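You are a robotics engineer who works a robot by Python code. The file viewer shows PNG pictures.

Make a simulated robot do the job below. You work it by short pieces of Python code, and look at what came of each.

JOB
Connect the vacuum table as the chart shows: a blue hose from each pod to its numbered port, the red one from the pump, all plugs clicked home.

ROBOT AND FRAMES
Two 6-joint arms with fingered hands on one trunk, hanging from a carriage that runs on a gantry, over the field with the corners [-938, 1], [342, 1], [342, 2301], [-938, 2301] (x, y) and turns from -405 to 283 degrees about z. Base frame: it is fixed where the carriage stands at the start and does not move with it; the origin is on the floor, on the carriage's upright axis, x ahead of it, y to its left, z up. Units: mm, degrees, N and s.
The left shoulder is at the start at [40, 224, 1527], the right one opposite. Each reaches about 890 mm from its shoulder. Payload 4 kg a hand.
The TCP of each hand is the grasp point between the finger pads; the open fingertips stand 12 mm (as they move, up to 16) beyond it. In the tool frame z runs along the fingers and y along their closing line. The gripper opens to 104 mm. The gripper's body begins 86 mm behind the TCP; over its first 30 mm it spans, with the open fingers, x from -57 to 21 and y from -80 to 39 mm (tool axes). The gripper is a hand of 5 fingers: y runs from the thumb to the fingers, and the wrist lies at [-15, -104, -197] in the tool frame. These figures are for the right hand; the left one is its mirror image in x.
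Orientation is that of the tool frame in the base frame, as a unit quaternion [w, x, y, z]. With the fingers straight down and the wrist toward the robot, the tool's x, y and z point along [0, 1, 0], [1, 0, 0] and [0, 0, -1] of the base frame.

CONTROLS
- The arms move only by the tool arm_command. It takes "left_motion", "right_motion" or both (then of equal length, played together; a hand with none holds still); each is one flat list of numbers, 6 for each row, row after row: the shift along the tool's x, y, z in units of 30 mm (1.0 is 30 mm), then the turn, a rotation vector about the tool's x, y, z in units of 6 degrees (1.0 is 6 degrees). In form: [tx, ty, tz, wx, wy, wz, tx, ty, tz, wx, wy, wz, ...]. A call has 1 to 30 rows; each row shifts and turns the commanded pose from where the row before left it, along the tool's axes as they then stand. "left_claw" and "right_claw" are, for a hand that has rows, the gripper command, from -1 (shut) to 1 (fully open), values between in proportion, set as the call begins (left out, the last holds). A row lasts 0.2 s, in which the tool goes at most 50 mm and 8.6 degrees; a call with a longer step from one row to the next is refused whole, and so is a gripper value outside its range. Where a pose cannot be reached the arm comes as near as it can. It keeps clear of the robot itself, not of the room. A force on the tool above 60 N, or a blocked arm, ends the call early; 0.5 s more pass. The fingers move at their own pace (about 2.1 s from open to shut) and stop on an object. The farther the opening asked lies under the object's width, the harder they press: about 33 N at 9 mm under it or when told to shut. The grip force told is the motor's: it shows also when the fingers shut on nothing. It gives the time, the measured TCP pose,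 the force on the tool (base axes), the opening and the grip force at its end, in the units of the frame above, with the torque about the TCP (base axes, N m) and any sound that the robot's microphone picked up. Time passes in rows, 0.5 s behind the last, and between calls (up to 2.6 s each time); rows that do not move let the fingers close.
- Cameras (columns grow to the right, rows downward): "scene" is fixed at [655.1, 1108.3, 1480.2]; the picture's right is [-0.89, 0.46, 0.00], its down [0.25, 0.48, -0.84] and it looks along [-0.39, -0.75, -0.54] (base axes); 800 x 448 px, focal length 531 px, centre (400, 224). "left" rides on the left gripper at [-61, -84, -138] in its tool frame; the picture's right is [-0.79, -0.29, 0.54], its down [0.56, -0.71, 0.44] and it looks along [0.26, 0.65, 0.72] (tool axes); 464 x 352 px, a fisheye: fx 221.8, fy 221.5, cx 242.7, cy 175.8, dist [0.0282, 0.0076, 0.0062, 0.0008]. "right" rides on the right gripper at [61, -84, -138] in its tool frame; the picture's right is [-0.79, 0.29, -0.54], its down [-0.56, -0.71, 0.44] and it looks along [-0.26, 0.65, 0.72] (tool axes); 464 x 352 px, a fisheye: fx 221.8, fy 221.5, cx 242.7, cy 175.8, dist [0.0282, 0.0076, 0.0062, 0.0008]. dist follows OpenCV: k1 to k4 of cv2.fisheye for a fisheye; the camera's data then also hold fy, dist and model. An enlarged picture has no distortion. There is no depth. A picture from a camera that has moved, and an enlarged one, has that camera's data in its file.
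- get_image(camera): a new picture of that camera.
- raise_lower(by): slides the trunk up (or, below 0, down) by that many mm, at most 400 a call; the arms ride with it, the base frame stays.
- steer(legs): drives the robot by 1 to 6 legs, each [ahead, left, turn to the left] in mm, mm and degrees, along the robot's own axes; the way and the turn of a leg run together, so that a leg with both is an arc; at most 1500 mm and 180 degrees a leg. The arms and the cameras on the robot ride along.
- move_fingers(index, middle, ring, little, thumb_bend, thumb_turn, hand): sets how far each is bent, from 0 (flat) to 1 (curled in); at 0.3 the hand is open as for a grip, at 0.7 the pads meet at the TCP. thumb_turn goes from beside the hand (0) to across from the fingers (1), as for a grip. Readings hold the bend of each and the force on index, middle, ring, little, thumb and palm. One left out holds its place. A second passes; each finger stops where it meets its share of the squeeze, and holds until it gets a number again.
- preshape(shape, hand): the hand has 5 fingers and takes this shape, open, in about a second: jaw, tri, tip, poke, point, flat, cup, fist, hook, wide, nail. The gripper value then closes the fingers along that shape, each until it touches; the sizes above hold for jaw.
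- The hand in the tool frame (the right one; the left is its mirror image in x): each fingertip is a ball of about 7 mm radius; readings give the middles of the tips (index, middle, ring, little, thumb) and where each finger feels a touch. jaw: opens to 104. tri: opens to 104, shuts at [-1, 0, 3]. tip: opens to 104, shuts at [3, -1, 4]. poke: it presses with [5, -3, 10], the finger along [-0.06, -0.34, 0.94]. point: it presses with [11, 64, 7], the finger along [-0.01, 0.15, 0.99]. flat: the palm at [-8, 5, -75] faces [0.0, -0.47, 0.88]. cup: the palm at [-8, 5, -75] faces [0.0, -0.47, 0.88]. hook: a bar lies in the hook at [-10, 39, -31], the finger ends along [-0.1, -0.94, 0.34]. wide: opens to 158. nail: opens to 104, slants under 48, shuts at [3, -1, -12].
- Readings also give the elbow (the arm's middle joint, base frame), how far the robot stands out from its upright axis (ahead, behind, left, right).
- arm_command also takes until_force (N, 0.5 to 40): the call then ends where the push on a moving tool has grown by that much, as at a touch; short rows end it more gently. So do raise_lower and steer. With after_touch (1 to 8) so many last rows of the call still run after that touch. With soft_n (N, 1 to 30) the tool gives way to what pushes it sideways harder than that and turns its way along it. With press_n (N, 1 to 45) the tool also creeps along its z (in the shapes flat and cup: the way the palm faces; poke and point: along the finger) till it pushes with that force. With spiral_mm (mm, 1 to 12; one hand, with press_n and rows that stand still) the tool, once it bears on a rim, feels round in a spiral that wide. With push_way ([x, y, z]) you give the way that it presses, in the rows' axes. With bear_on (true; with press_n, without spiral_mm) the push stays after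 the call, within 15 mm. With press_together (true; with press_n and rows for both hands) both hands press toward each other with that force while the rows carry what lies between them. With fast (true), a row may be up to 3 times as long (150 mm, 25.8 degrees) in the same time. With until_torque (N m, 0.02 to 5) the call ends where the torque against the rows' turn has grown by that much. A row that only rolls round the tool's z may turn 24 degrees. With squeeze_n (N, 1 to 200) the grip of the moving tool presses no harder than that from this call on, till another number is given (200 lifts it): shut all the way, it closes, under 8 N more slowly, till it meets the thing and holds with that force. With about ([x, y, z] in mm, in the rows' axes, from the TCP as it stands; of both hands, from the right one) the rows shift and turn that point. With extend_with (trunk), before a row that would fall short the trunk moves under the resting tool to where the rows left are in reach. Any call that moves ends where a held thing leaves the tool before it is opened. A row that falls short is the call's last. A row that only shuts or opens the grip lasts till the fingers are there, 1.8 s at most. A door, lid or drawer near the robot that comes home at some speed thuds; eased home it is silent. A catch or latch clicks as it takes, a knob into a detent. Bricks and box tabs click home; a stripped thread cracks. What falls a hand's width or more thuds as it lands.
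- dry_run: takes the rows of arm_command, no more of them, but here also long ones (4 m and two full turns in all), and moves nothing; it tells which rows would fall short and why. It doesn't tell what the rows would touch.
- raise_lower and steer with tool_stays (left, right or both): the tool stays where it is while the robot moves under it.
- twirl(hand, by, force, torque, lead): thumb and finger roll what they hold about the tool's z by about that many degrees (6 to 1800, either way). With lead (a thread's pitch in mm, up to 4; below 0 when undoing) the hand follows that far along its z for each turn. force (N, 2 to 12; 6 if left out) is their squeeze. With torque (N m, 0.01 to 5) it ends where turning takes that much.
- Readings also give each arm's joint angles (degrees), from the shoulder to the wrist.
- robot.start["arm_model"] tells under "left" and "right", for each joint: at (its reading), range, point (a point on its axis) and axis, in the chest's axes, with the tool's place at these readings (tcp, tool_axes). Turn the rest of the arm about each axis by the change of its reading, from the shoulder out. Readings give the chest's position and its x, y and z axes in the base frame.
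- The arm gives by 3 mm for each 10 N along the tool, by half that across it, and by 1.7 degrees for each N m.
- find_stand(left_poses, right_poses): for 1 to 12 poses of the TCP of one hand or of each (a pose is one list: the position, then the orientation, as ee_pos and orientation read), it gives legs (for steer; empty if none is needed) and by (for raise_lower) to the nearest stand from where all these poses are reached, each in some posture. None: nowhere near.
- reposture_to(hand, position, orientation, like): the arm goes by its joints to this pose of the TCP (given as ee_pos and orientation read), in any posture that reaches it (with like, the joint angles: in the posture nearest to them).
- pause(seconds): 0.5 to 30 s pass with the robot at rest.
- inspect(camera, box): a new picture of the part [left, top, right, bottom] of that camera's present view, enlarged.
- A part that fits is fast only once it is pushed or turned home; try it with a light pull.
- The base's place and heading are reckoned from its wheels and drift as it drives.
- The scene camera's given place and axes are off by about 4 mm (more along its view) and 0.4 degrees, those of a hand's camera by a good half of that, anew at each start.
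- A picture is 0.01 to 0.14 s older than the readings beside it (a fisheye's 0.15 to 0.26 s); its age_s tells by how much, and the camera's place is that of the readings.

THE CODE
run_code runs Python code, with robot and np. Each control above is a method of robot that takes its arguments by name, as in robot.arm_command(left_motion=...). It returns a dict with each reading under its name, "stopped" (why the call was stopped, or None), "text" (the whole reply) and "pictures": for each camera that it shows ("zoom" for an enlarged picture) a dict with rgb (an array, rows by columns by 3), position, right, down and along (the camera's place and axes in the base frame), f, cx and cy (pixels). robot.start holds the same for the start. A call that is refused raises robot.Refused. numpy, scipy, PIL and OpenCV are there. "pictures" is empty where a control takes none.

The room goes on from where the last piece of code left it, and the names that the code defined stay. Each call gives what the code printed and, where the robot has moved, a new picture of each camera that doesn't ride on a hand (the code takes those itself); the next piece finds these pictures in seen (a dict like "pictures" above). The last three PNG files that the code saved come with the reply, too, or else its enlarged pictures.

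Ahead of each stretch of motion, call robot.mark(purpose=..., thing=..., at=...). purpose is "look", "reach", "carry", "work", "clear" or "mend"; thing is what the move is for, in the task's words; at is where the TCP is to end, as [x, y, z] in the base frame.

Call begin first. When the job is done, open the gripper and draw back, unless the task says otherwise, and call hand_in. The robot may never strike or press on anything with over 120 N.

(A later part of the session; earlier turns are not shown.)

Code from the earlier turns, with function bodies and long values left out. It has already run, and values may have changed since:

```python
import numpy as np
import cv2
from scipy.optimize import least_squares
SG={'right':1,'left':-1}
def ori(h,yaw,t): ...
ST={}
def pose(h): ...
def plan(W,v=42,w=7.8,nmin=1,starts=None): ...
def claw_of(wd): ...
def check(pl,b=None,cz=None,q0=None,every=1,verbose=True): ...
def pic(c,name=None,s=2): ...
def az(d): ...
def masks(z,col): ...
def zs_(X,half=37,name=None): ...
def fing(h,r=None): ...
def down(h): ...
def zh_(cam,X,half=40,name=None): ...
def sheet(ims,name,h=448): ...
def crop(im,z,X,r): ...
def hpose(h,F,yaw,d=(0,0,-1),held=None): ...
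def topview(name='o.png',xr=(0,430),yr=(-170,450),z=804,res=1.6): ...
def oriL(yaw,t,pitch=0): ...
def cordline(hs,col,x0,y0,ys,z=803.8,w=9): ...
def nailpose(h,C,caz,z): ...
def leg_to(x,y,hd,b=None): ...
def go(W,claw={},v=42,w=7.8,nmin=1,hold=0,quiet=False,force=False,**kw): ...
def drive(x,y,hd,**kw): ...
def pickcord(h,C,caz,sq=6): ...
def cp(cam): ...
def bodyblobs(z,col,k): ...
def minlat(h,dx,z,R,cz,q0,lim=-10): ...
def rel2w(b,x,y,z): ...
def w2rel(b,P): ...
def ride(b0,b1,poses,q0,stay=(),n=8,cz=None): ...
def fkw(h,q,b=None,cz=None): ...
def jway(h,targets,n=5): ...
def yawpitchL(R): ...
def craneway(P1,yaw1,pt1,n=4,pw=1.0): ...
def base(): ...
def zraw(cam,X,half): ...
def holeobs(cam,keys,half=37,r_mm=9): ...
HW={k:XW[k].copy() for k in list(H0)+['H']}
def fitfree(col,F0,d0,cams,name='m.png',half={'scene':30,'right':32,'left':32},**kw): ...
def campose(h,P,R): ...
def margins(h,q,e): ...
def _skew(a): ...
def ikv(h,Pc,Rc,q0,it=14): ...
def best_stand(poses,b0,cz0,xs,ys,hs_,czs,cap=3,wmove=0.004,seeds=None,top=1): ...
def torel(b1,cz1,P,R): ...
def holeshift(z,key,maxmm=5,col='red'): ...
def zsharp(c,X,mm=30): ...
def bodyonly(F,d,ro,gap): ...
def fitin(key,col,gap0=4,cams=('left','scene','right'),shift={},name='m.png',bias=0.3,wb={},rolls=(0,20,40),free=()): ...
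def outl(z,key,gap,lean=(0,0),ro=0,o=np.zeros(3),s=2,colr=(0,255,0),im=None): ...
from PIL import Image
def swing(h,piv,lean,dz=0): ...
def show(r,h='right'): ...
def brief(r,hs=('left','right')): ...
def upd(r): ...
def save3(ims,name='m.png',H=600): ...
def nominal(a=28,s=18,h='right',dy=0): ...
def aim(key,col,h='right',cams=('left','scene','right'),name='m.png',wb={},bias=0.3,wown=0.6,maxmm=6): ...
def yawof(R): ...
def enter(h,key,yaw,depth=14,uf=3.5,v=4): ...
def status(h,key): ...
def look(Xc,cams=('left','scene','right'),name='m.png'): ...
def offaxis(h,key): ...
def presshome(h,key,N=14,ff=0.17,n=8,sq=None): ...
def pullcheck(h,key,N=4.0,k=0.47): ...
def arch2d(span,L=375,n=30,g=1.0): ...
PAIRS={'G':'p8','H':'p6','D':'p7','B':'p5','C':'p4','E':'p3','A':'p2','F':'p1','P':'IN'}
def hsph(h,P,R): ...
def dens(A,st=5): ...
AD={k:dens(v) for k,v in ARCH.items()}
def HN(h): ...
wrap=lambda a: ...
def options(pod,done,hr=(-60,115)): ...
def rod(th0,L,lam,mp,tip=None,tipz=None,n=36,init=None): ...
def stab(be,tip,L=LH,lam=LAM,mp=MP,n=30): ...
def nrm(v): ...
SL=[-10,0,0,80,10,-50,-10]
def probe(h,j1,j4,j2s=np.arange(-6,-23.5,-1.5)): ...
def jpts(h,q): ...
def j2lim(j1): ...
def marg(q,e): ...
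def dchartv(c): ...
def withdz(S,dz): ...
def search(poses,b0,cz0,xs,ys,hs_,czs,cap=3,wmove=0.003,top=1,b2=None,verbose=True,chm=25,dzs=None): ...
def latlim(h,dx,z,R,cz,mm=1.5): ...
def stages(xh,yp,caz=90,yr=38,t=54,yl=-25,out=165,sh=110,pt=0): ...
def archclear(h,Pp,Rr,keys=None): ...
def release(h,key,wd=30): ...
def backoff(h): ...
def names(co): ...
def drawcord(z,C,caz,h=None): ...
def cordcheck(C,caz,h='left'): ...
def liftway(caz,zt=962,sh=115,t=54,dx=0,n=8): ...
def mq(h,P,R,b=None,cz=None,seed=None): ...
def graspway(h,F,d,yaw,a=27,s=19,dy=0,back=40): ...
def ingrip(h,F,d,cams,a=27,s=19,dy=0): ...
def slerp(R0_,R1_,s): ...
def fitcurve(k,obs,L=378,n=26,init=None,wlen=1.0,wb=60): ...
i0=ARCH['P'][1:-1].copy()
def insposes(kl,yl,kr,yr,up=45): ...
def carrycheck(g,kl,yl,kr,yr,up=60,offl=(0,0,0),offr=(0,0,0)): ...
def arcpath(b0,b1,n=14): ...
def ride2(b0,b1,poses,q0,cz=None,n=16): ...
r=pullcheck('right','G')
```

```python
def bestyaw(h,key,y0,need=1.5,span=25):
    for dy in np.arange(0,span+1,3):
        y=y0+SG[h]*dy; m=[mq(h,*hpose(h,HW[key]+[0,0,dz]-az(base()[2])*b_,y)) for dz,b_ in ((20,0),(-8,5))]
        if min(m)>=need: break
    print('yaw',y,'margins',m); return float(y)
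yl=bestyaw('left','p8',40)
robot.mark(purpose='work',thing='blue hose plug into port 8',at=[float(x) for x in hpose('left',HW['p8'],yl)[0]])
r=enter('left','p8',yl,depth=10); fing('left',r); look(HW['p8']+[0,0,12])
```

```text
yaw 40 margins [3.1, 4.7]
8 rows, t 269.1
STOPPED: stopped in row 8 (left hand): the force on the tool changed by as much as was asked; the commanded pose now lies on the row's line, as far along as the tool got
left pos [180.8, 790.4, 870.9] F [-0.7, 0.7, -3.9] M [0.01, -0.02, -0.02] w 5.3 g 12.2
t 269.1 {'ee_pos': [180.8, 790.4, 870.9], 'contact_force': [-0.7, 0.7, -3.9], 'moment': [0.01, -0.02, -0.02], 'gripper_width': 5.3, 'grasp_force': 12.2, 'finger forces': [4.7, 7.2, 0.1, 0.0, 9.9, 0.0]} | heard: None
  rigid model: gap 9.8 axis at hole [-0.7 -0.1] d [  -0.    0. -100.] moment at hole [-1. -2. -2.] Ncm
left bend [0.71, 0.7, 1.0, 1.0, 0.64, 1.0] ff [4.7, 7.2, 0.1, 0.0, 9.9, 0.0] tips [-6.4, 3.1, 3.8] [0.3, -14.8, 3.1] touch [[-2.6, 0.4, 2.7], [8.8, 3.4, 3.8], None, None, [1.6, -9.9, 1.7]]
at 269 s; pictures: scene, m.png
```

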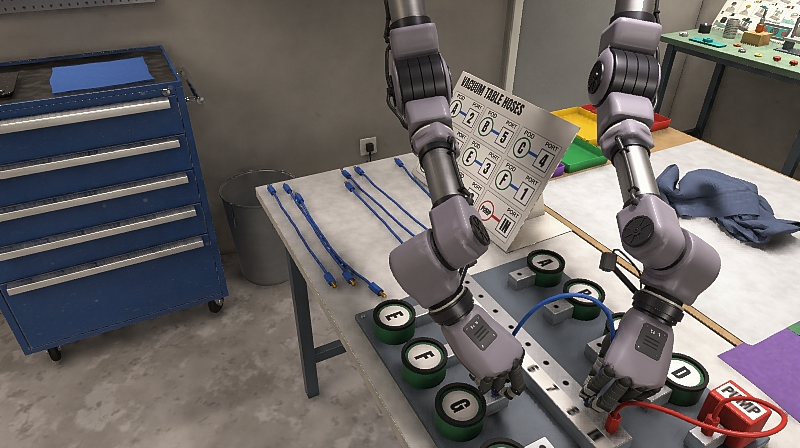

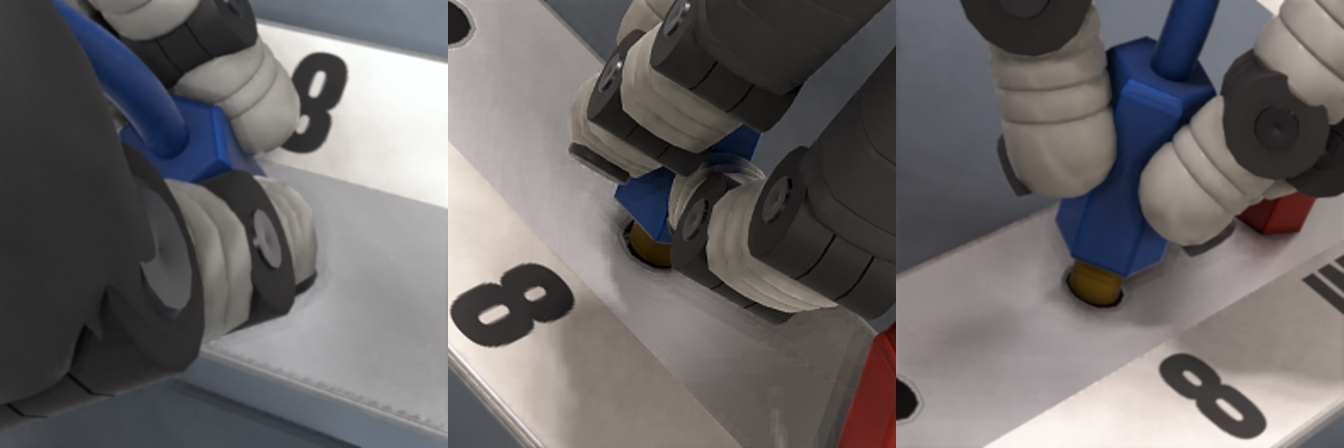

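```python
r=presshome('left','p8',N=22,ff=0.13,n=7,sq=27); fing('left',r); look(HW['p8']+[0,0,12])
```

```text
** heard snap at 271.0
t 271.0 {'ee_pos': [185.2, 791.4, 859.5], 'contact_force': [-1.9, -6.1, 20.5], 'mean force': [-1.22, -4.54, 17.31], 'moment': [0.04, 0.03, 0.04], 'gripper_width': 1.1, 'grasp_force': 27.6, 'finger forces': [15.2, 17.1, 0.0, 0.1, 31.2, 0.0]} | heard: snap
  rigid model: gap -1.7 axis at hole [3.9 0.9] d [   0.    1. -100.] moment at hole [ 19. -21.  -2.] Ncm
left bend [0.71, 0.7, 1.0, 1.0, 0.64, 1.0] ff [15.2, 17.1, 0.0, 0.1, 31.2, 0.0] tips [-6.2, 1.6, 4.4] [-1.3, -13.0, 3.1] touch [[-3.0, -0.6, 2.5], [7.8, 3.9, 5.6], None, None, [-0.3, -10.3, 2.4]]
at 271 s; pictures: scene, m.png
```

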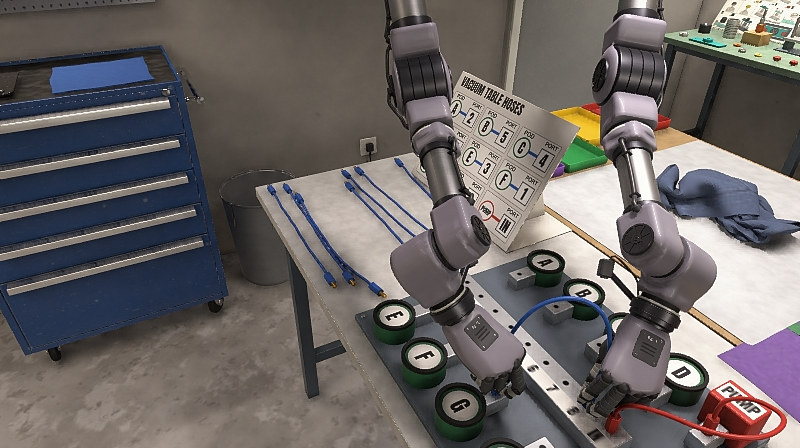

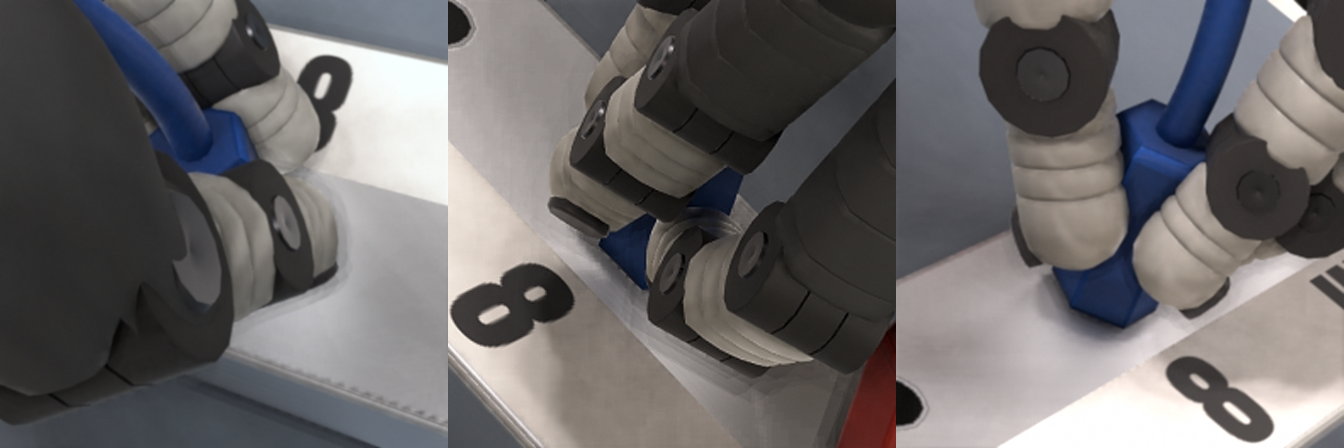

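```python
def ffdir(h): return nrm(az(base()[2])+az(yawof(pose(h)[1])))
def pullcheck(h,key,N=4.0,k=0.47):
    p,R=pose(h); f=np.array(ST[h+'_contact_force']); df=f[2]+N
    dl=np.array([0,0,k*df])+ffdir(h)*0.2*df+np.r_[f[:2],0]*0.3
    r=go({h:[(p+dl,R)]},v=6,hold=3,quiet=True); show(r,h); print('  rose',round(r[h+'_ee_pos'][2]-p[2],1)); return r
def presshome(h,key,N=22,ff=0.2,n=7,sq=26):
    p,R=pose(h); o,g=offaxis(h,key); f0=max(0,ST[h+'_contact_force'][2])
    dl=-o-ffdir(h)*ff*max(0,N-f0); st=lambda k:[float(x) for x in list(R.T@dl*k/30)+[0,0,0]]
    kw={h+'_motion':st(0.45)+st(0.3)+st(0.25)+[0.]*6*(n-3)}
    if sq: kw.update({'squeeze_n':sq,h+'_claw':-1})
    r=upd(robot.arm_command(**kw,press_n=N,push_way=down(h))); show(r,h); status(h,key); return r
r=pullcheck('left','p8'); look(HW['p8']+[0,0,12])
```

```text
t 272.2 {'ee_pos': [181.5, 790.2, 862.1], 'contact_force': [0.3, 1.6, -4.6], 'mean force': [0.8, 1.51, -4.58], 'moment': [0.09, -0.05, 0.02], 'gripper_width': 0.0, 'grasp_force': 27.1, 'finger forces': [12.8, 20.5, 0.1, 0.0, 26.7, 0.0]} | heard: None
  rose 2.6
at 272 s; pictures: scene, m.png
```

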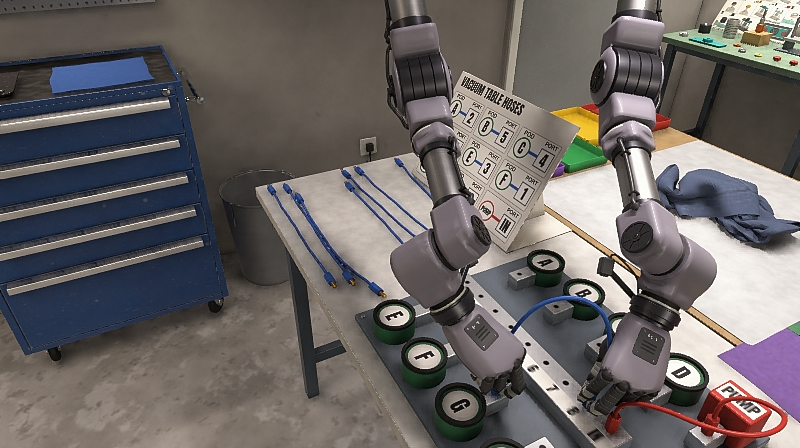

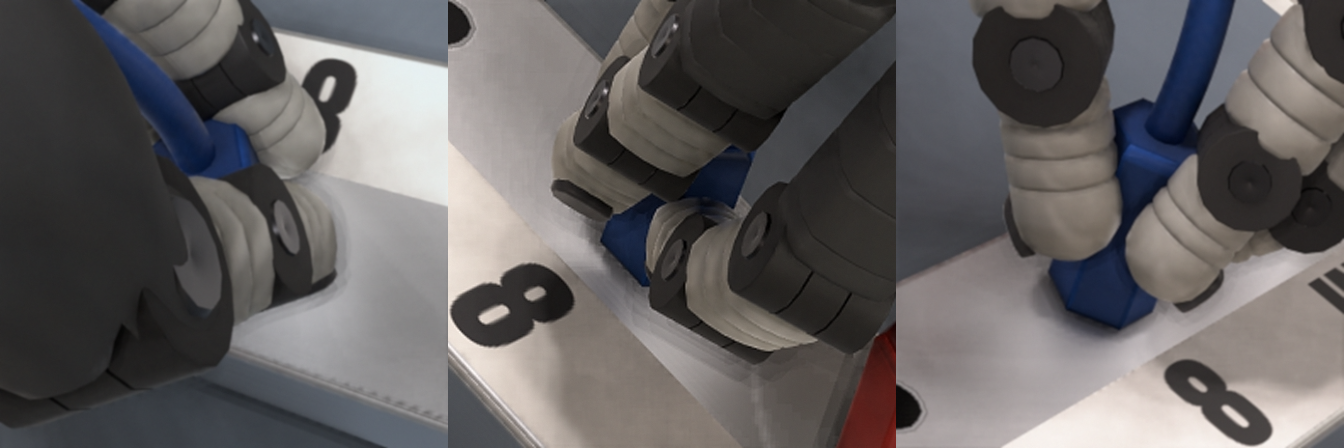

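```python
def stages(xh,yp,caz=90,yr=45,t=54,yl=-27,sh=110,dx=0,zt=968):
    u=az(caz); C=np.array([xh,yp,0.]); Z=np.array([0,0,1.]); y0=caz-90; T={}
    T['pick']=('left',*nailpose('left',C,caz,795)); C=C-u*sh+az(y0)*dx
    T['lift']=('left',C+Z*zt,oriL(y0,t))
    T['rg']=('right',*hpose('right',C-u*146+Z*814,y0+yr,-u*0.35-Z*0.94,held=nominal(28,19,'right',-5)))
    T['rh']=('right',*hpose('right',C-u*160+Z*1034,y0+yr-12,-Z,held=nominal(22,20,'right',-5)))
    T['lg']=('left',*hpose('left',C-u*5+Z*815,y0+yl,-Z,held=nominal(27,19,'left',-4)))
    return T
DONE=['P','G']
for sh,dx in ((110,0),(140,0),(120,50)):
    STG=stages(203,221,90,sh=sh,dx=dx); print(sh,dx)
    g=search(list(STG.values()),base(),1492,np.arange(-360,0,20),np.arange(5,260,15),np.arange(-35,20,5),np.arange(1460,1621,30),cap=3,wmove=0.001,top=3,verbose=sh==140)
```

```text
110 0
stand [-120.  155.  -15. 1610.] margins [1.5 1.8 1.5 9.  2.6] chart 83 arch 417
stand [ -80.  140.  -15. 1610.] margins [1.4 2.4 2.  7.9 2.6] chart 84 arch 416
stand [-100.  140.  -15. 1610.] margins [1.2 3.2 1.9 7.9 3.3] chart 84 arch 416
140 0
stand [ -60.  125.  -20. 1610.] margins [1.9 1.3 1.2 7.6 2.2] chart 86 arch 414
    left [ -15   -2   38 -134  -18  151]
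    left [-32  -9  92  79 -24 -35]
    right [  8 -10  44  27 -51 -73]
    right [-12  -3 108  42 -86 -47]
    left [-13  -9  61  68 -23 -62]
stand [-100.  125.  -20. 1610.] margins [1.3 3.1 1.1 5.4 3.4] chart 84 arch 415
stand [ -80.  125.  -20. 1610.] margins [1.6 2.2 1.1 6.4 2.9] chart 85 arch 415
120 50
stand [ -40.  155.  -20. 1610.] margins [2.9 1.3 2.5 7.7 2.3] chart 85 arch 415
stand [ -40.  140.  -20. 1610.] margins [2.5 3.3 1.  5.  3.4] chart 86 arch 414
stand [-120.    5.   10. 1550.] margins [0.9 5.1 1.2 4.  2.5] chart 53 arch 438
at 272 s; pictures: none, as the robot has not moved
```

```python
def marg(q,e): return np.min([q[:,1]-j2lim(q[:,0]),(q[:,2]-20)*.25,(135-q[:,2])*.3,(112-abs(q[:,4]))*.3,(-q[:,4]-12)*.3,(q[:,3]+65)*.2,(158-q[:,3])*.2,(164-abs(q[:,5]))*.2,(q[:,0]+62)*.2],0)-np.maximum(0,e-.5)
for sh,dx,dyaw in ((110,0,0),(110,50,0),(110,30,-12)):
    STG=stages(203,221,90,sh=sh,dx=dx); print(sh,dx,dyaw); STG['pick']=('left',*nailpose('left',[203,221,0],90+dyaw,795))
    g=search(list(STG.values()),base(),1492,np.arange(-380,-100,15),np.arange(5,200,15),np.arange(-20,25,5),np.arange(1460,1581,20),cap=3,wmove=0.0003,top=3,verbose=dx==50,chm=18)
```

```text
110 0 0
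stand [-260.   20.    5. 1520.] margins [1.3 2.3 1.4 4.5 5.6] chart 27 arch 445
stand [-275.    5.    5. 1520.] margins [1.1 2.5 1.1 2.2 4.4] chart 32 arch 444
stand [-290.    5.   10. 1500.] margins [0.8 1.5 4.1 7.4 1.7] chart 28 arch 443
110 50 0
stand [-200.   20.    5. 1540.] margins [0.8 7.4 1.8 4.5 4.1] chart 36 arch 431
    left [  2  -9  49 -18 -15   9]
    left [  1  -4  82  57 -53 -11]
    right [ 17 -10  48  21 -50 -42]
    right [ -1  -6 108  30 -78 -21]
    left [ 22  -6  36  54 -45 -58]
stand [-185.   20.    5. 1540.] margins [1.  7.4 0.8 3.9 5.7] chart 35 arch 431
stand [-230.    5.    5. 1520.] margins [0.7 6.9 1.7 2.5 3.5] chart 23 arch 432
110 30 -12
stand [-245.   20.    5. 1520.] margins [2.8 5.  2.4 5.1 4.4] chart 36 arch 437
stand [-110.    5.   15. 1580.] margins [2.2 4.7 2.7 3.9 2.5] chart 96 arch 430
stand [-215.   35.    5. 1540.] margins [2.2 5.3 2.8 7.4 4.7] chart 50 arch 436
at 272 s; pictures: none, as the robot has not moved
```

```python
def backoff(h,up=(45,105),out=(10,45)):
    p,R=pose(h); o=-SG[h]*R[:,0]; o=nrm([o[0],o[1],0]); return [(p+[0,0,u_]+o*o_,R) for u_,o_ in zip(up,out)]
def release2(wl=26,wr=26):
    r=upd(robot.arm_command(left_motion=[0.]*6*2,right_motion=[0.]*6*2,left_claw=claw_of(wl),right_claw=claw_of(wr))); brief(r); return r
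b=base(); b1=(-245,22,5); cz1=1520; cz=ST['chest position'][2]
STG=stages(203,221,90,sh=110,dx=30); STG['pick']=('left',*nailpose('left',[203,221,0],78,795))
TL=torel(b1,cz1,STG['pick'][1]+[0,5,135],oriL(-12,8)); TR=torel(b1,cz1,np.array([255,-115,940.]),ori('right',45,20)); print(TL[0],TR[0])
W={'left':backoff('left')+[TL],'right':backoff('right')+[TR]}; pl=plan(W,v=28,w=6); q=check(pl)
for h in pl: print(h,[archclear(h,pl[h][0][i:i+1],pl[h][1][i:i+1])[:2] for i in range(len(pl[h][0]))])
ride2(b,b1,{'left':(TL[0]+[0,0,cz1-cz],TL[1]),'right':(TR[0]+[0,0,cz1-cz],TR[1])},q,cz=cz1)
```

```text
[ 35.3 744.6 902. ] [357.4 613.1 912. ]
left ikerr 0.0 chart (35, 'elbow', 12) qend [ -0.  -7.   0.  89.  13. -56. -20.] maxdq 7.0 j2min -10.0 j6 -65.0 -42.0
right ikerr 0.0 chart (271, 'wrist', 4) qend [ 14.   5.   0.  75.  44. -73. -41.] maxdq 6.0 j2min -9.0 j6 -74.0 -53.0
arms (57, 'index', 'index', 0)
left [(-7, 'P'), (-3, 'P'), (-3, 'G'), (-1, 'G'), (9, 'G'), (24, 'G'), (32, 'G'), (41, 'G'), (54, 'G'), (67, 'G'), (83, 'G'), (96, 'G'), (102, 'G')]
right [(-4, 'G'), (-1, 'G'), (0, 'G'), (-1, 'G'), (5, 'G'), (14, 'G'), (28, 'G'), (33, 'G'), (41, 'G'), (53, 'G'), (65, 'G'), (76, 'G'), (81, 'G')]
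left chart 45 arches (87, 'G', 'hand') path [[35, 745], [127, 637], [188, 509], [215, 370], [205, 229]]
right chart 184 arches (85, 'G', 'hand') path [[357, 613], [405, 427], [403, 235], [352, 51], [255, -115]]
base min y 22 max x -15
at 272 s; pictures: none, as the robot has not moved
```

```python
robot.mark(purpose='clear',thing='blue hose in pod G and port 8',at=[float(x) for x in TL[0]+[0,0,30]])
r=release2(26,28); assert r['left_gripper_width']>18 and r['right_gripper_width']>18
r=upd(robot.raise_lower(by=30,until_force=8)); brief(r)
cz=ST['chest position'][2]
TL=torel(b1,cz1,STG['pick'][1]+[0,5,135],oriL(-12,8)); TR=torel(b1,cz1,np.array([255,-115,940.]),ori('right',45,20))
W={'left':backoff('left',(20,75))+[TL],'right':backoff('right',(20,75))+[TR]}; q=check(plan(W,v=28,w=6))
r=go(W,claw={'right':claw_of(40)},v=28,w=6)
a=pic('left','l.png'); a=pic('right','r.png')
```

```text
left pos [181.4, 788.3, 859.4] F [-2.7, -2.3, 0.0] M [0.05, -0.04, 0.12] w 28.2 g 0.0
right pos [273.6, 709.9, 859.6] F [-0.1, 0.4, 0.3] M [0.02, 0.01, -0.01] w 26.2 g 0.1
left pos [183.0, 789.7, 891.5] F [0.1, 0.0, 0.4] M [-0.03, 0.01, 0.02] w 28.2 g 0.0
right pos [274.6, 710.8, 890.1] F [0.6, -0.6, 0.4] M [-0.04, -0.04, 0.01] w 26.2 g 0.1
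left ikerr 0.0 chart (63, 'elbow', 11) qend [ -0.  -7.   0.  89.  13. -56. -20.] maxdq 7.0 j2min -10.0 j6 -60.0 -41.0
right ikerr 0.0 chart (303, 'wrist', 3) qend [ 14.   5.   0.  75.  44. -73. -41.] maxdq 4.0 j2min -9.0 j6 -73.0 -53.0
arms (56, 'index', 'index', 0)
11 rows, t 281.1
left pos [35.7, 745.5, 931.7] F [0.0, -0.5, -0.7] M [0.03, -0.02, -0.03] w 28.2 g 0.0
right pos [357.1, 612.1, 942.5] F [0.5, 0.8, 0.6] M [0.02, 0.02, 0.0] w 36.9 g 0.1
at 281 s; pictures: scene, l.png, r.png
```

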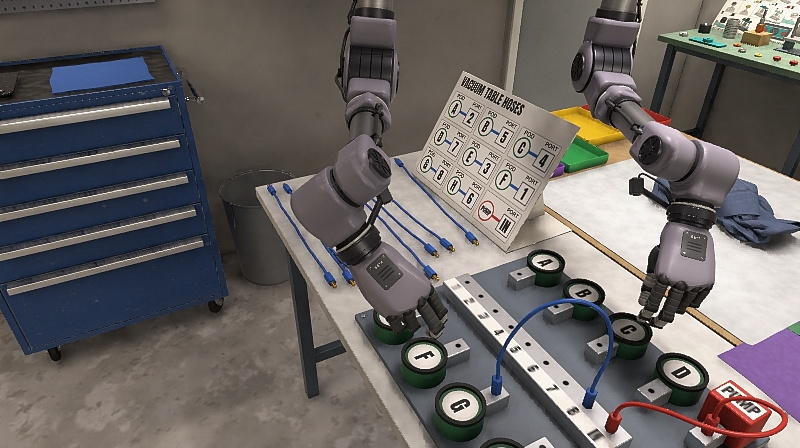

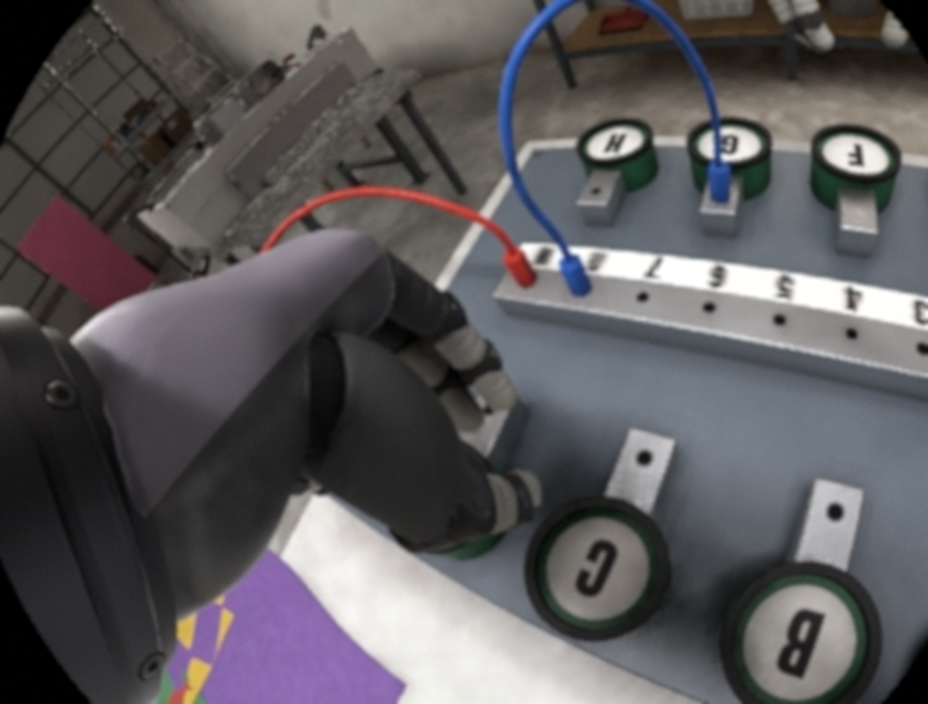

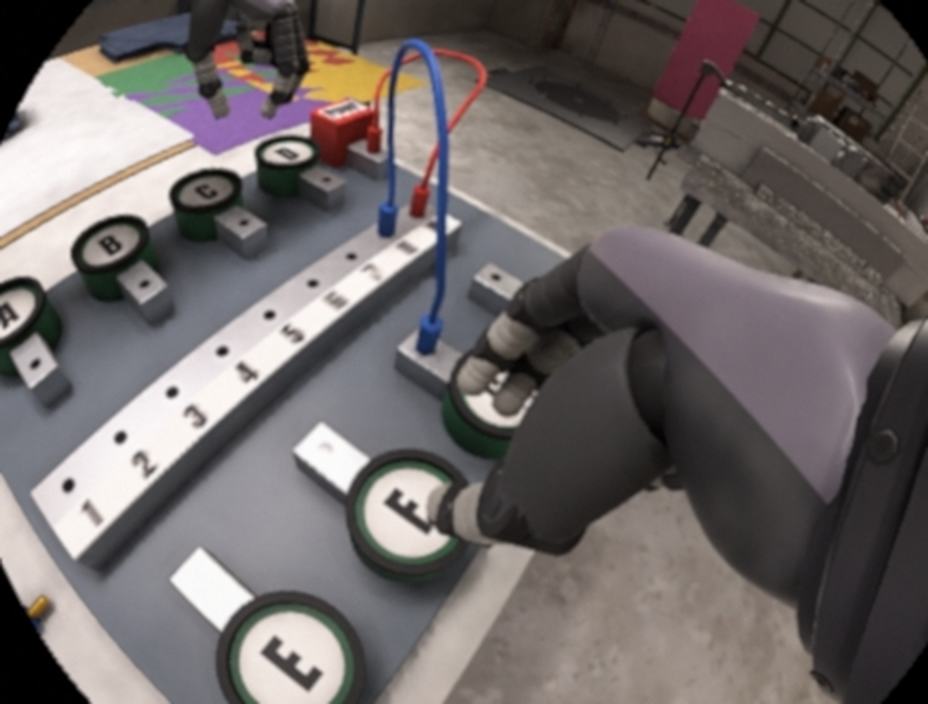

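```python
def seated(keys,name='m.png'):
    ims=[]
    for k in keys:
        z=zs_(HW[k]+[0,0,12],16); im=z['rgb'].copy(); an=np.radians(np.arange(24)*15)
        ims.append(crop(im,z,HW[k]+[0,0,12],26))
    sheet(ims,name)
seated(['G','p8','IN','P'])
for k,c_ in (('G','blue'),('p8','blue'),('IN','red')): x=fitin(k,c_,gap0=1,cams=('scene','left','right'),free=('left','right'),name='a.png',bias=0.8)
```

```text
G gap 0.7, rear leans x 2.6 y -1.1 deg, roll 2 shifts [ 0.1  1.2 -4.   2.8] score 1393
p8 gap 0.5, rear leans x -1.8 y 1.1 deg, roll 25 shifts [-0.5  1.1 -4.3  1.5] score 1364
IN gap 0.0, rear leans x 0.9 y 2.4 deg, roll 50 shifts [-0.4  0.4 -3.7  1.5] score 1388
at 281 s; pictures: m.png, a.png
```

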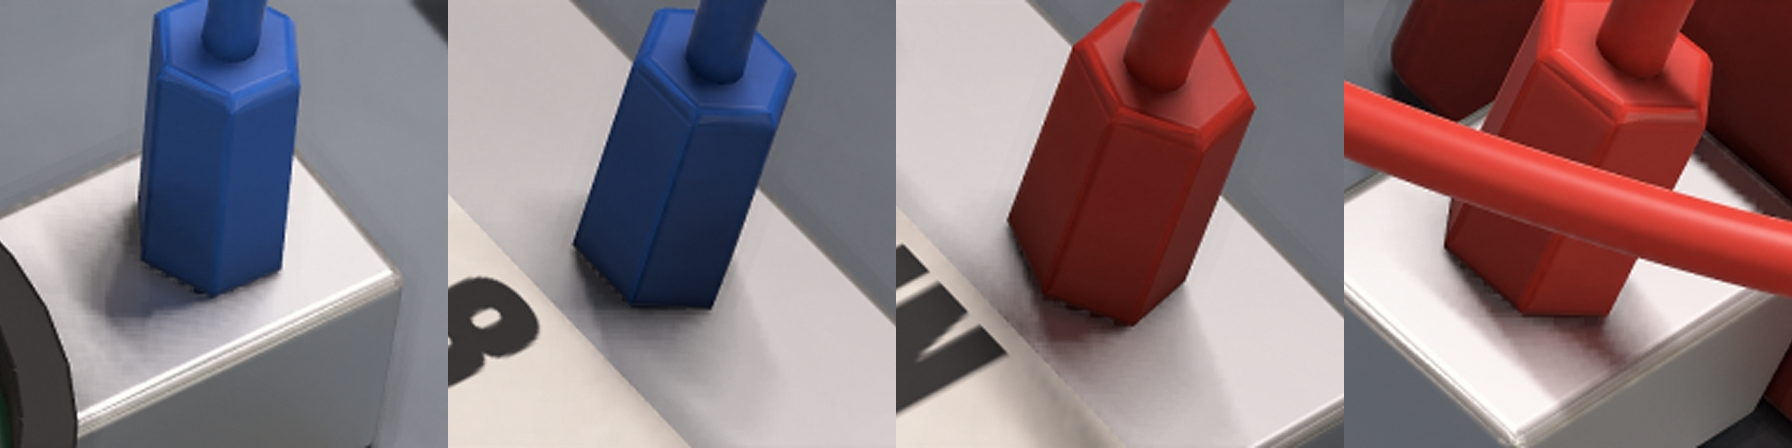

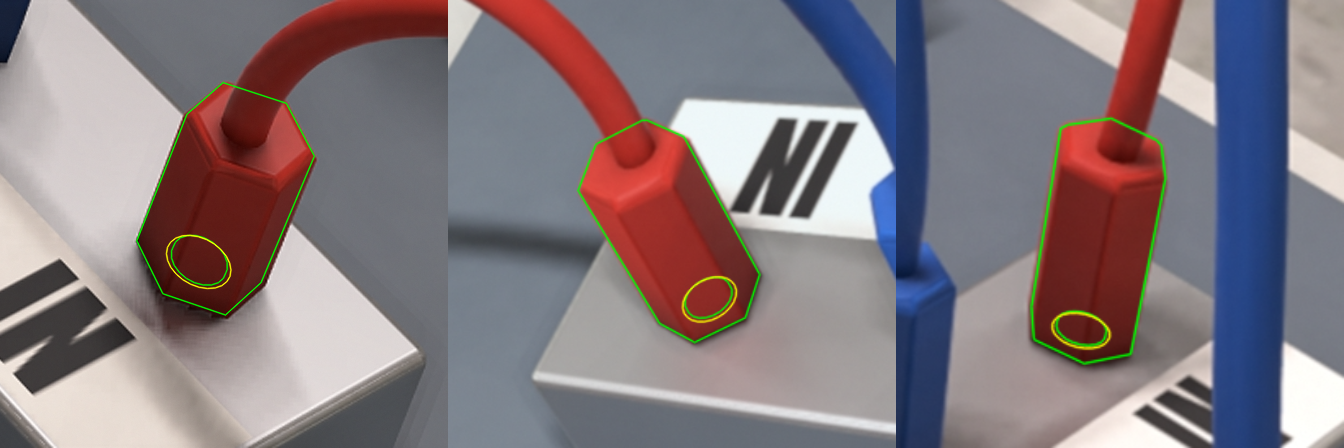

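```python
from scipy.ndimage import distance_transform_edt, map_coordinates
def projA(p,X):
    Xc=np.array(X,float)-np.array(p['position']); x,y,z=Xc@p['right'],Xc@p['down'],Xc@p['along']
    if p.get('dist') is not None and p.get('cam')!='scene':
        r=np.hypot(x,y)+1e-9; th=np.arctan2(r,z); k=p['dist']; td=th*(1+k[0]*th**2+k[1]*th**4+k[2]*th**6+k[3]*th**8)
        return np.c_[p['cx']+p['f']*td*x/r,p['cy']+p.get('fy',p['f'])*td*y/r]
    return np.c_[p['cx']+p['f']*x/z,p['cy']+p['f']*y/z]
def fitarch(k,col,pics,init=None,L=376,n=24,wb=40):
    a_,b_=HW[k]+[0,0,30],HW[PAIRS[k]]+[0,0,30]; A0=(AD[k][AD[k][:,2]>869] if init is None else init); ds=L/n
    s=np.r_[0,np.cumsum(np.linalg.norm(np.diff(A0,axis=0),axis=1))]; X=np.stack([np.interp(np.linspace(0,s[-1],n+1),s,A0[:,j]) for j in range(3)],1)
    DT=[distance_transform_edt(masks(p,col)[0]<0.45) for p in pics]
    for cap in (30,12,5):
        def f(x):
            X=np.r_[[a_],x.reshape(-1,3),[b_]]; Xe=np.r_[[a_-[0,0,ds]],X,[b_-[0,0,ds]]]
            o=[(np.linalg.norm(np.diff(X,axis=0),axis=1)-ds)*3,(np.diff(Xe,2,axis=0)/ds*np.sqrt(wb)).ravel()]
            for p,D in zip(pics,DT):
                uv=projA(p,X)-.5; ins=(uv[:,0]>1)&(uv[:,1]>1)&(uv[:,0]<D.shape[1]-2)&(uv[:,1]<D.shape[0]-2)
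                d_=map_coordinates(D,[uv[:,1],uv[:,0]],order=1,mode='nearest')*np.linalg.norm(X-p['position'],axis=1)/p['f']
                o.append(np.where(ins,cap*np.tanh(d_/cap),0)*0.5)
            return np.concatenate(o)
        s=least_squares(f,X[1:-1].ravel(),max_nfev=40,diff_step=3e-4); X=np.r_[[a_],s.x.reshape(-1,3),[b_]]
    AD[k]=dens(np.r_[[HW[k]+[0,0,15]],X,[HW[PAIRS[k]]+[0,0,15]]]); print(k,'cost',round(s.cost),'top',X[X[:,2].argmax()].round(),'mid',X[n//2].round()); return X
def showarch(pics,name='m.png'):
    ims=[]
    for p in pics:
        sc=1 if p['cam']=='scene' else 448/352; im=cv2.resize(p['rgb'],None,fx=sc,fy=sc)
        for k in DONE:
            for u,v in projA(p,AD[k][::3])*sc: cv2.circle(im,(int(u),int(v)),1,(0,255,0),-1)
        ims.append(im[:,330:] if p['cam']=='scene' else im[:448])
    Image.fromarray(np.hstack(ims)).save(name)
pics=[cp(c) for c in('scene','left','right')]; print(pics[1].keys())
X=fitarch('G','blue',pics); X=fitarch('P','red',pics,init=i0); print(X.round().astype(int).tolist()); showarch(pics)
```

```text
dict_keys(['position', 'right', 'down', 'along', 'f', 'cx', 'cy', 'fy', 'dist', 'model', 'age_s', 'rgb', 'cam'])
G cost 25 top [ 210.  749. 1021.] mid [ 210.  749. 1021.]
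P cost 75 top [115. 976. 959.] mid [129. 969. 959.]
[[60, 901, 870], [55, 901, 885], [50, 904, 899], [47, 912, 913], [46, 922, 925], [47, 934, 935], [52, 946, 943], [59, 959, 949], [70, 969, 953], [84, 976, 957], [99, 978, 959], [115, 976, 959], [129, 969, 959], [141, 959, 957], [150, 947, 955], [158, 933, 953], [163, 919, 949], [167, 904, 945], [169, 890, 940], [171, 876, 933], [173, 863, 924], [174, 852, 913], [175, 844, 900], [175, 838, 885], [175, 836, 870]]
at 281 s; pictures: m.png
```

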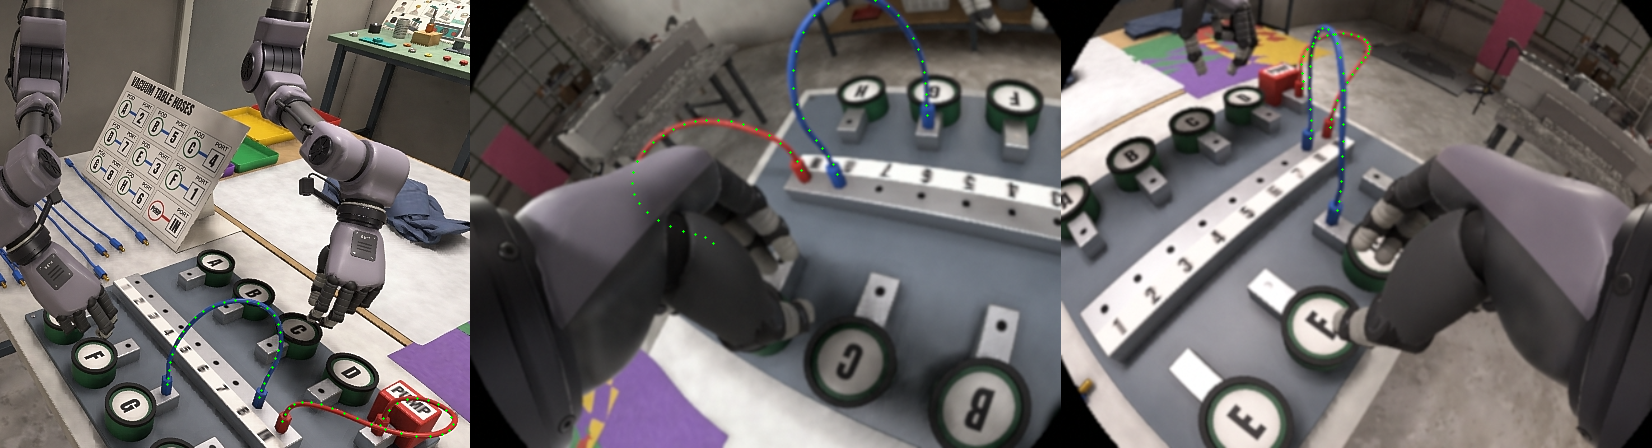

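```python
hs=topview('o.png')
for x0 in (203,171,133): 
    c1=cordline(hs,'blue',x0,220,np.arange(220,290,20)); c2=cordline(hs,'blue',x0,220,np.arange(220,90,-20)); print(c2[::-1,0],c1[1:,0])
```

```text
[204.4 203.5 203.1 201.9 202.1 202.9 202.5] [202.6 202.7 200.9]
[175.6 176.6 175.8 174.3 173.3 171.8 169.2] [167.2 163.4 160.7]
[136.7 136.3 135.4 133.8 132.7 131.  128.3] [126.  121.9 119.4]
at 281 s; pictures: o.png
```

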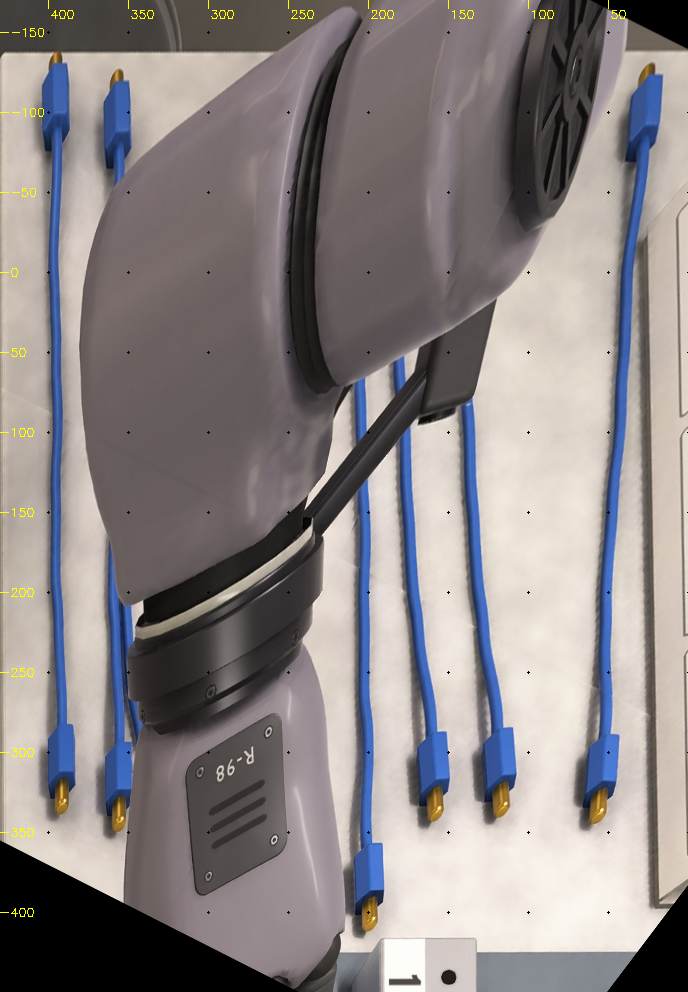

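```python
C=np.array([202.5,222,803.3]); Ph,Rh=nailpose('left',C+[2.5,0,0],79,826)
robot.mark(purpose='reach',thing='blue hose for pod D and port 7',at=[float(x) for x in Ph-[0,0,31]])
r=drive(*b1)
r=upd(robot.preshape(shape='nail',hand='left'))
W={'left':[(Ph+[0,2,28],Rh),(Ph,Rh)]}; check(plan(W))
r=go(W,claw={'left':claw_of(16)},v=20,w=5,hold=2); fing('left',r)
cordcheck(C,90)
```

```text
left pos [204.2, 234.7, 932.5] F [-0.4, -0.7, 0.3] M [0.04, 0.0, -0.02] w 28.2 g 0.1
right pos [258.5, -109.1, 941.6] F [0.7, 0.0, -0.2] M [-0.01, 0.05, -0.02] w 36.9 g 0.0
t 284.1 base [-246.4, 21.9, 5.6] [-243.1, 21.0, 1521.7]
left ikerr 0.0 chart (31, 'elbow', 3) qend [  6.  -9.   0.  61.   4. -31. -22.] maxdq 10.0 j2min -9.0 j6 -56.0 -31.0
10 rows, t 287.9
left pos [207.0, 224.3, 824.7] F [-0.1, 0.0, 0.1] M [-0.02, -0.02, 0.01] w 16.0 g 0.1
left bend [0.74, 0.94, 0.95, 0.97, 0.5, 1.0] ff [0.1, 0.0, 0.0, 0.0, 0.1, 0.0] tips [-7.3, 11.7, -13.3] [-0.9, -14.6, -13.1] touch None
cord by hand camera [199.1 199.  199.1 199.  199.1] width [6.3 6.5 6.3 6.4 6.3] at pinch x 199.0 az 90 | tips middle [204.8 220.6 837.9]
at 288 s; pictures: scene, m.png
```

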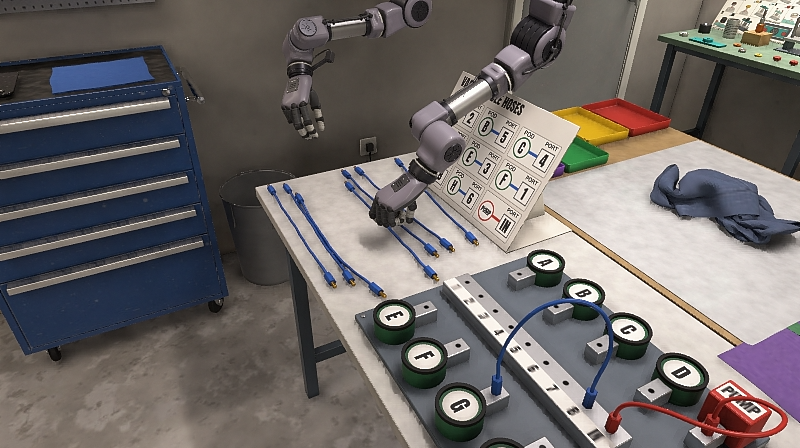

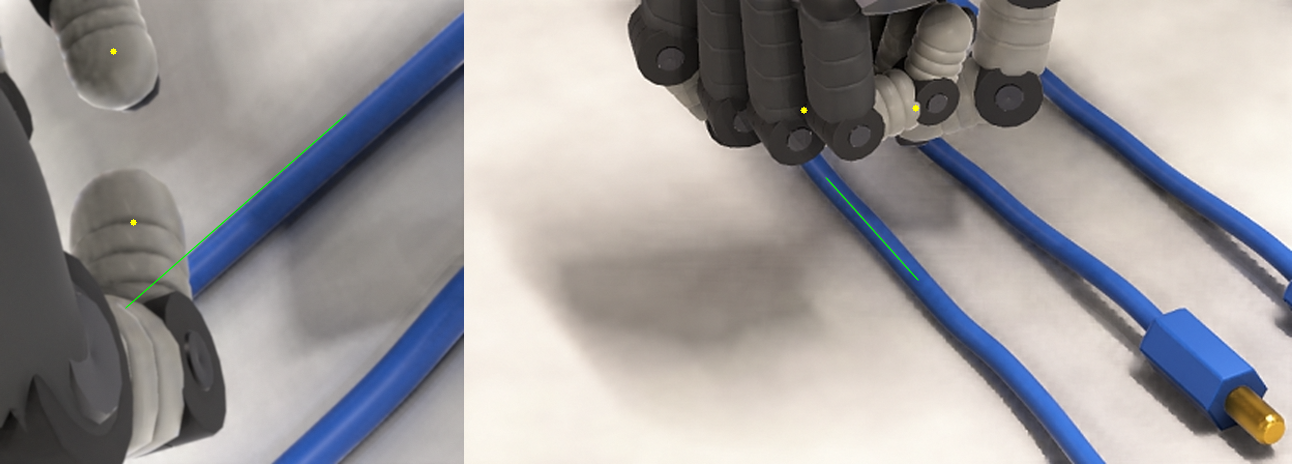

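```python
C=np.array([200.3,222,803.3]); pickcord('left',C,79,sq=6)
zl=zh_('left',C,30); save3([zl['rgb'],zs_(C+[0,0,10],25)['rgb']],'m.png',464)
```

```text
5 rows, t 290.4
STOPPED: stopped in row 5 (left hand): the force on the tool changed by as much as was asked; the commanded pose now lies on the row's line, as far along as the tool got
left pos [204.2, 225.3, 794.7] F [0.4, 0.0, 1.3] M [0.0, 0.04, 0.02] w 16.8 g 0.0
left pos [203.6, 224.2, 796.4] F [0.3, 0.0, 0.6] M [-0.02, 0.03, 0.02] w 0.2 g 5.9
left bend [0.76, 0.96, 0.98, 0.99, 0.52, 1.0] ff [0.1, 0.0, 0.1, 0.0, 0.0, 0.1] tips [-5.8, 2.7, -12.0] [0.2, -10.9, -11.6] touch None
at 292 s; pictures: scene, m.png
```

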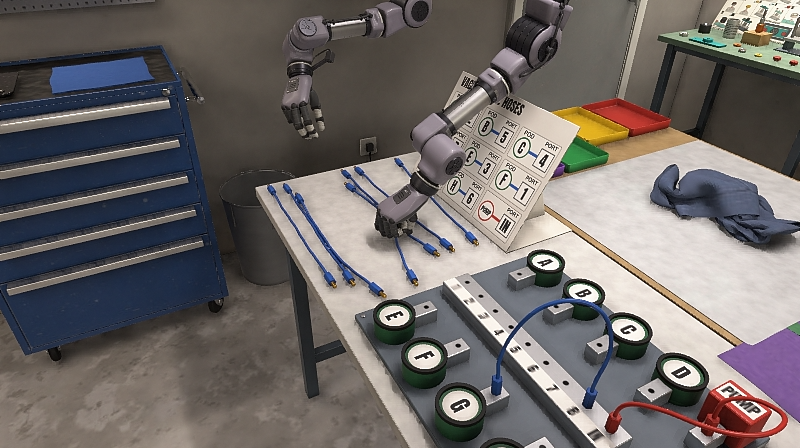

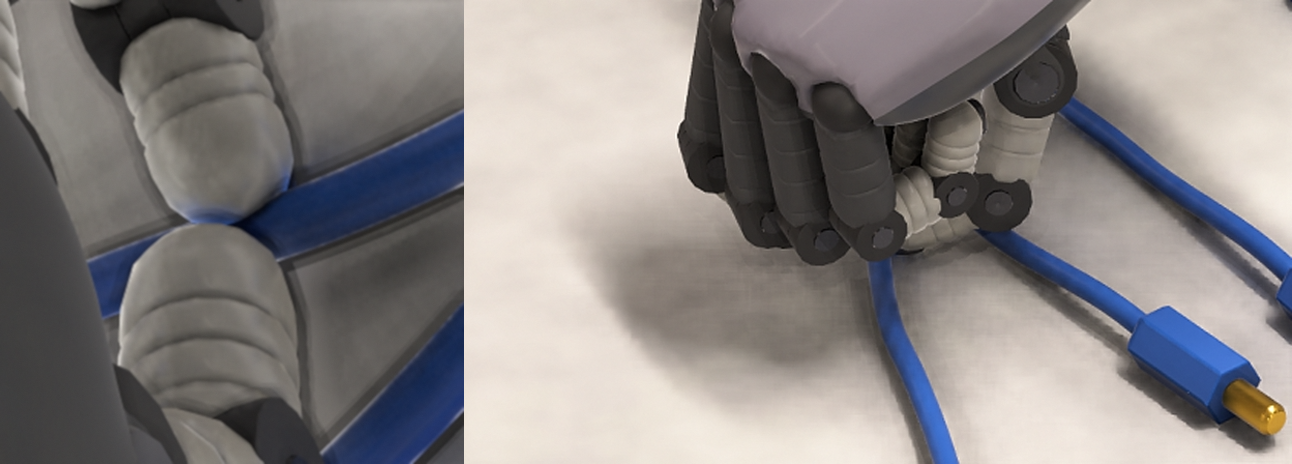

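```python
def liftway(caz=90,zt=967,sh=115,t=54,dx=0,y1=None,n=8):
    p,R=pose('left'); u=az(caz); y0=yawof(R); y1=y0 if y1 is None else y1; out=[(p+[0,0,22],R)]
    for s in np.linspace(0,1,n+1)[2:]:
        k=np.clip((s-0.15)/0.85,0,1)
        out.append((np.r_[p[:2],p[2]+(zt-p[2])*s]-u*sh*s**2.6+az(caz-90)*dx*k,oriL(y0+(y1-y0)*k,t*k**1.15)))
    return out
def latermargins(Pl,Rl,yr=45,yl=-27):
    y0=yawof(Rl); u=az(y0+76); Z=np.array([0,0,1.]); C=np.r_[Pl[:2],0]
    m={'lift':mq('left',Pl,Rl)}
    m['rg']=mq('right',*hpose('right',C-u*146+Z*814,yr,-u*0.35-Z*0.94,held=nominal(28,19,'right',-5)))
    m['rh']=mq('right',*hpose('right',C-u*160+Z*1034,yr-15,-Z,held=nominal(22,20,'right',-5)))
    m['lg']=mq('left',*hpose('left',C-u*5+Z*815,yl,-Z,held=nominal(27,19,'left',-4)),seed=SL)
    print(Pl,'far',(C-u*146)[:2],m)
for sh,dx,y1 in ((110,45,0),(125,45,0),(125,45,5),(135,55,0)):
    WL=liftway(90,sh=sh,dx=dx,y1=y1); latermargins(*WL[-1])
```

```text
[248.6 114.2 967. ] far [213.3 -27.5] {'lift': 6.6, 'rg': 2.4, 'rh': 2.5, 'lg': -1.7}
[248.6  99.2 967. ] far [213.3 -42.5] {'lift': 4.6, 'rg': 3.7, 'rh': 5.8, 'lg': -1.9}
[248.6  99.2 967. ] far [225.8 -45. ] {'lift': 3.1, 'rg': 4.2, 'rh': 6.9, 'lg': -2.1}
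[258.6  89.2 967. ] far [223.3 -52.5] {'lift': 3.4, 'rg': 5.3, 'rh': 7.2, 'lg': -7.9}
at 292 s; pictures: none, as the robot has not moved
```

```python
for sh,dx,y1,yl in ((115,45,0,-18),(115,30,2,-27),(115,30,2,-20),(118,22,4,-24)):
    WL=liftway(90,sh=sh,dx=dx,y1=y1); latermargins(*WL[-1],yl=yl)
```

```text
[248.6 109.2 967. ] far [213.3 -32.5] {'lift': 5.9, 'rg': 2.8, 'rh': 3.6, 'lg': 4.8}
[233.6 109.2 967. ] far [203.2 -33.6] {'lift': 5.3, 'rg': 2.0, 'rh': 3.4, 'lg': 3.7}
[233.6 109.2 967. ] far [203.2 -33.6] {'lift': 5.3, 'rg': 2.0, 'rh': 3.4, 'lg': 4.1}
[225.6 106.2 967. ] far [200.2 -37.6] {'lift': 4.2, 'rg': 1.9, 'rh': 4.2, 'lg': 4.4}
at 292 s; pictures: none, as the robot has not moved
```

```python
WL=liftway(90,sh=115,dx=40,y1=1); pl=plan({'left':WL},v=18,w=5); check(pl)
robot.mark(purpose='carry',thing='blue hose for pod D and port 7',at=[float(x) for x in WL[-1][0]])
r=go({'left':WL},v=18,w=5,hold=2); fing('left',r)
a=pic('right','r.png'); a=pic('left','l.png')
```

```text
left ikerr 0.0 chart (31, 'elbow', 2) qend [  6.  -5.   0.  79.  54. -53.  -8.] maxdq 5.0 j2min -9.0 j6 -54.0 -24.0
17 rows, t 295.9
left pos [244.0, 111.4, 967.6] F [0.3, -0.7, -0.5] M [0.0, 0.0, -0.04] w 0.2 g 5.9
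left bend [0.76, 1.0, 1.0, 1.0, 0.53, 1.0] ff [0.0, 0.0, 0.1, 0.0, 0.0, 0.0] tips [-5.8, 2.7, -12.0] [-0.4, -10.2, -13.7] touch None
at 297 s; pictures: scene, r.png, l.png
```

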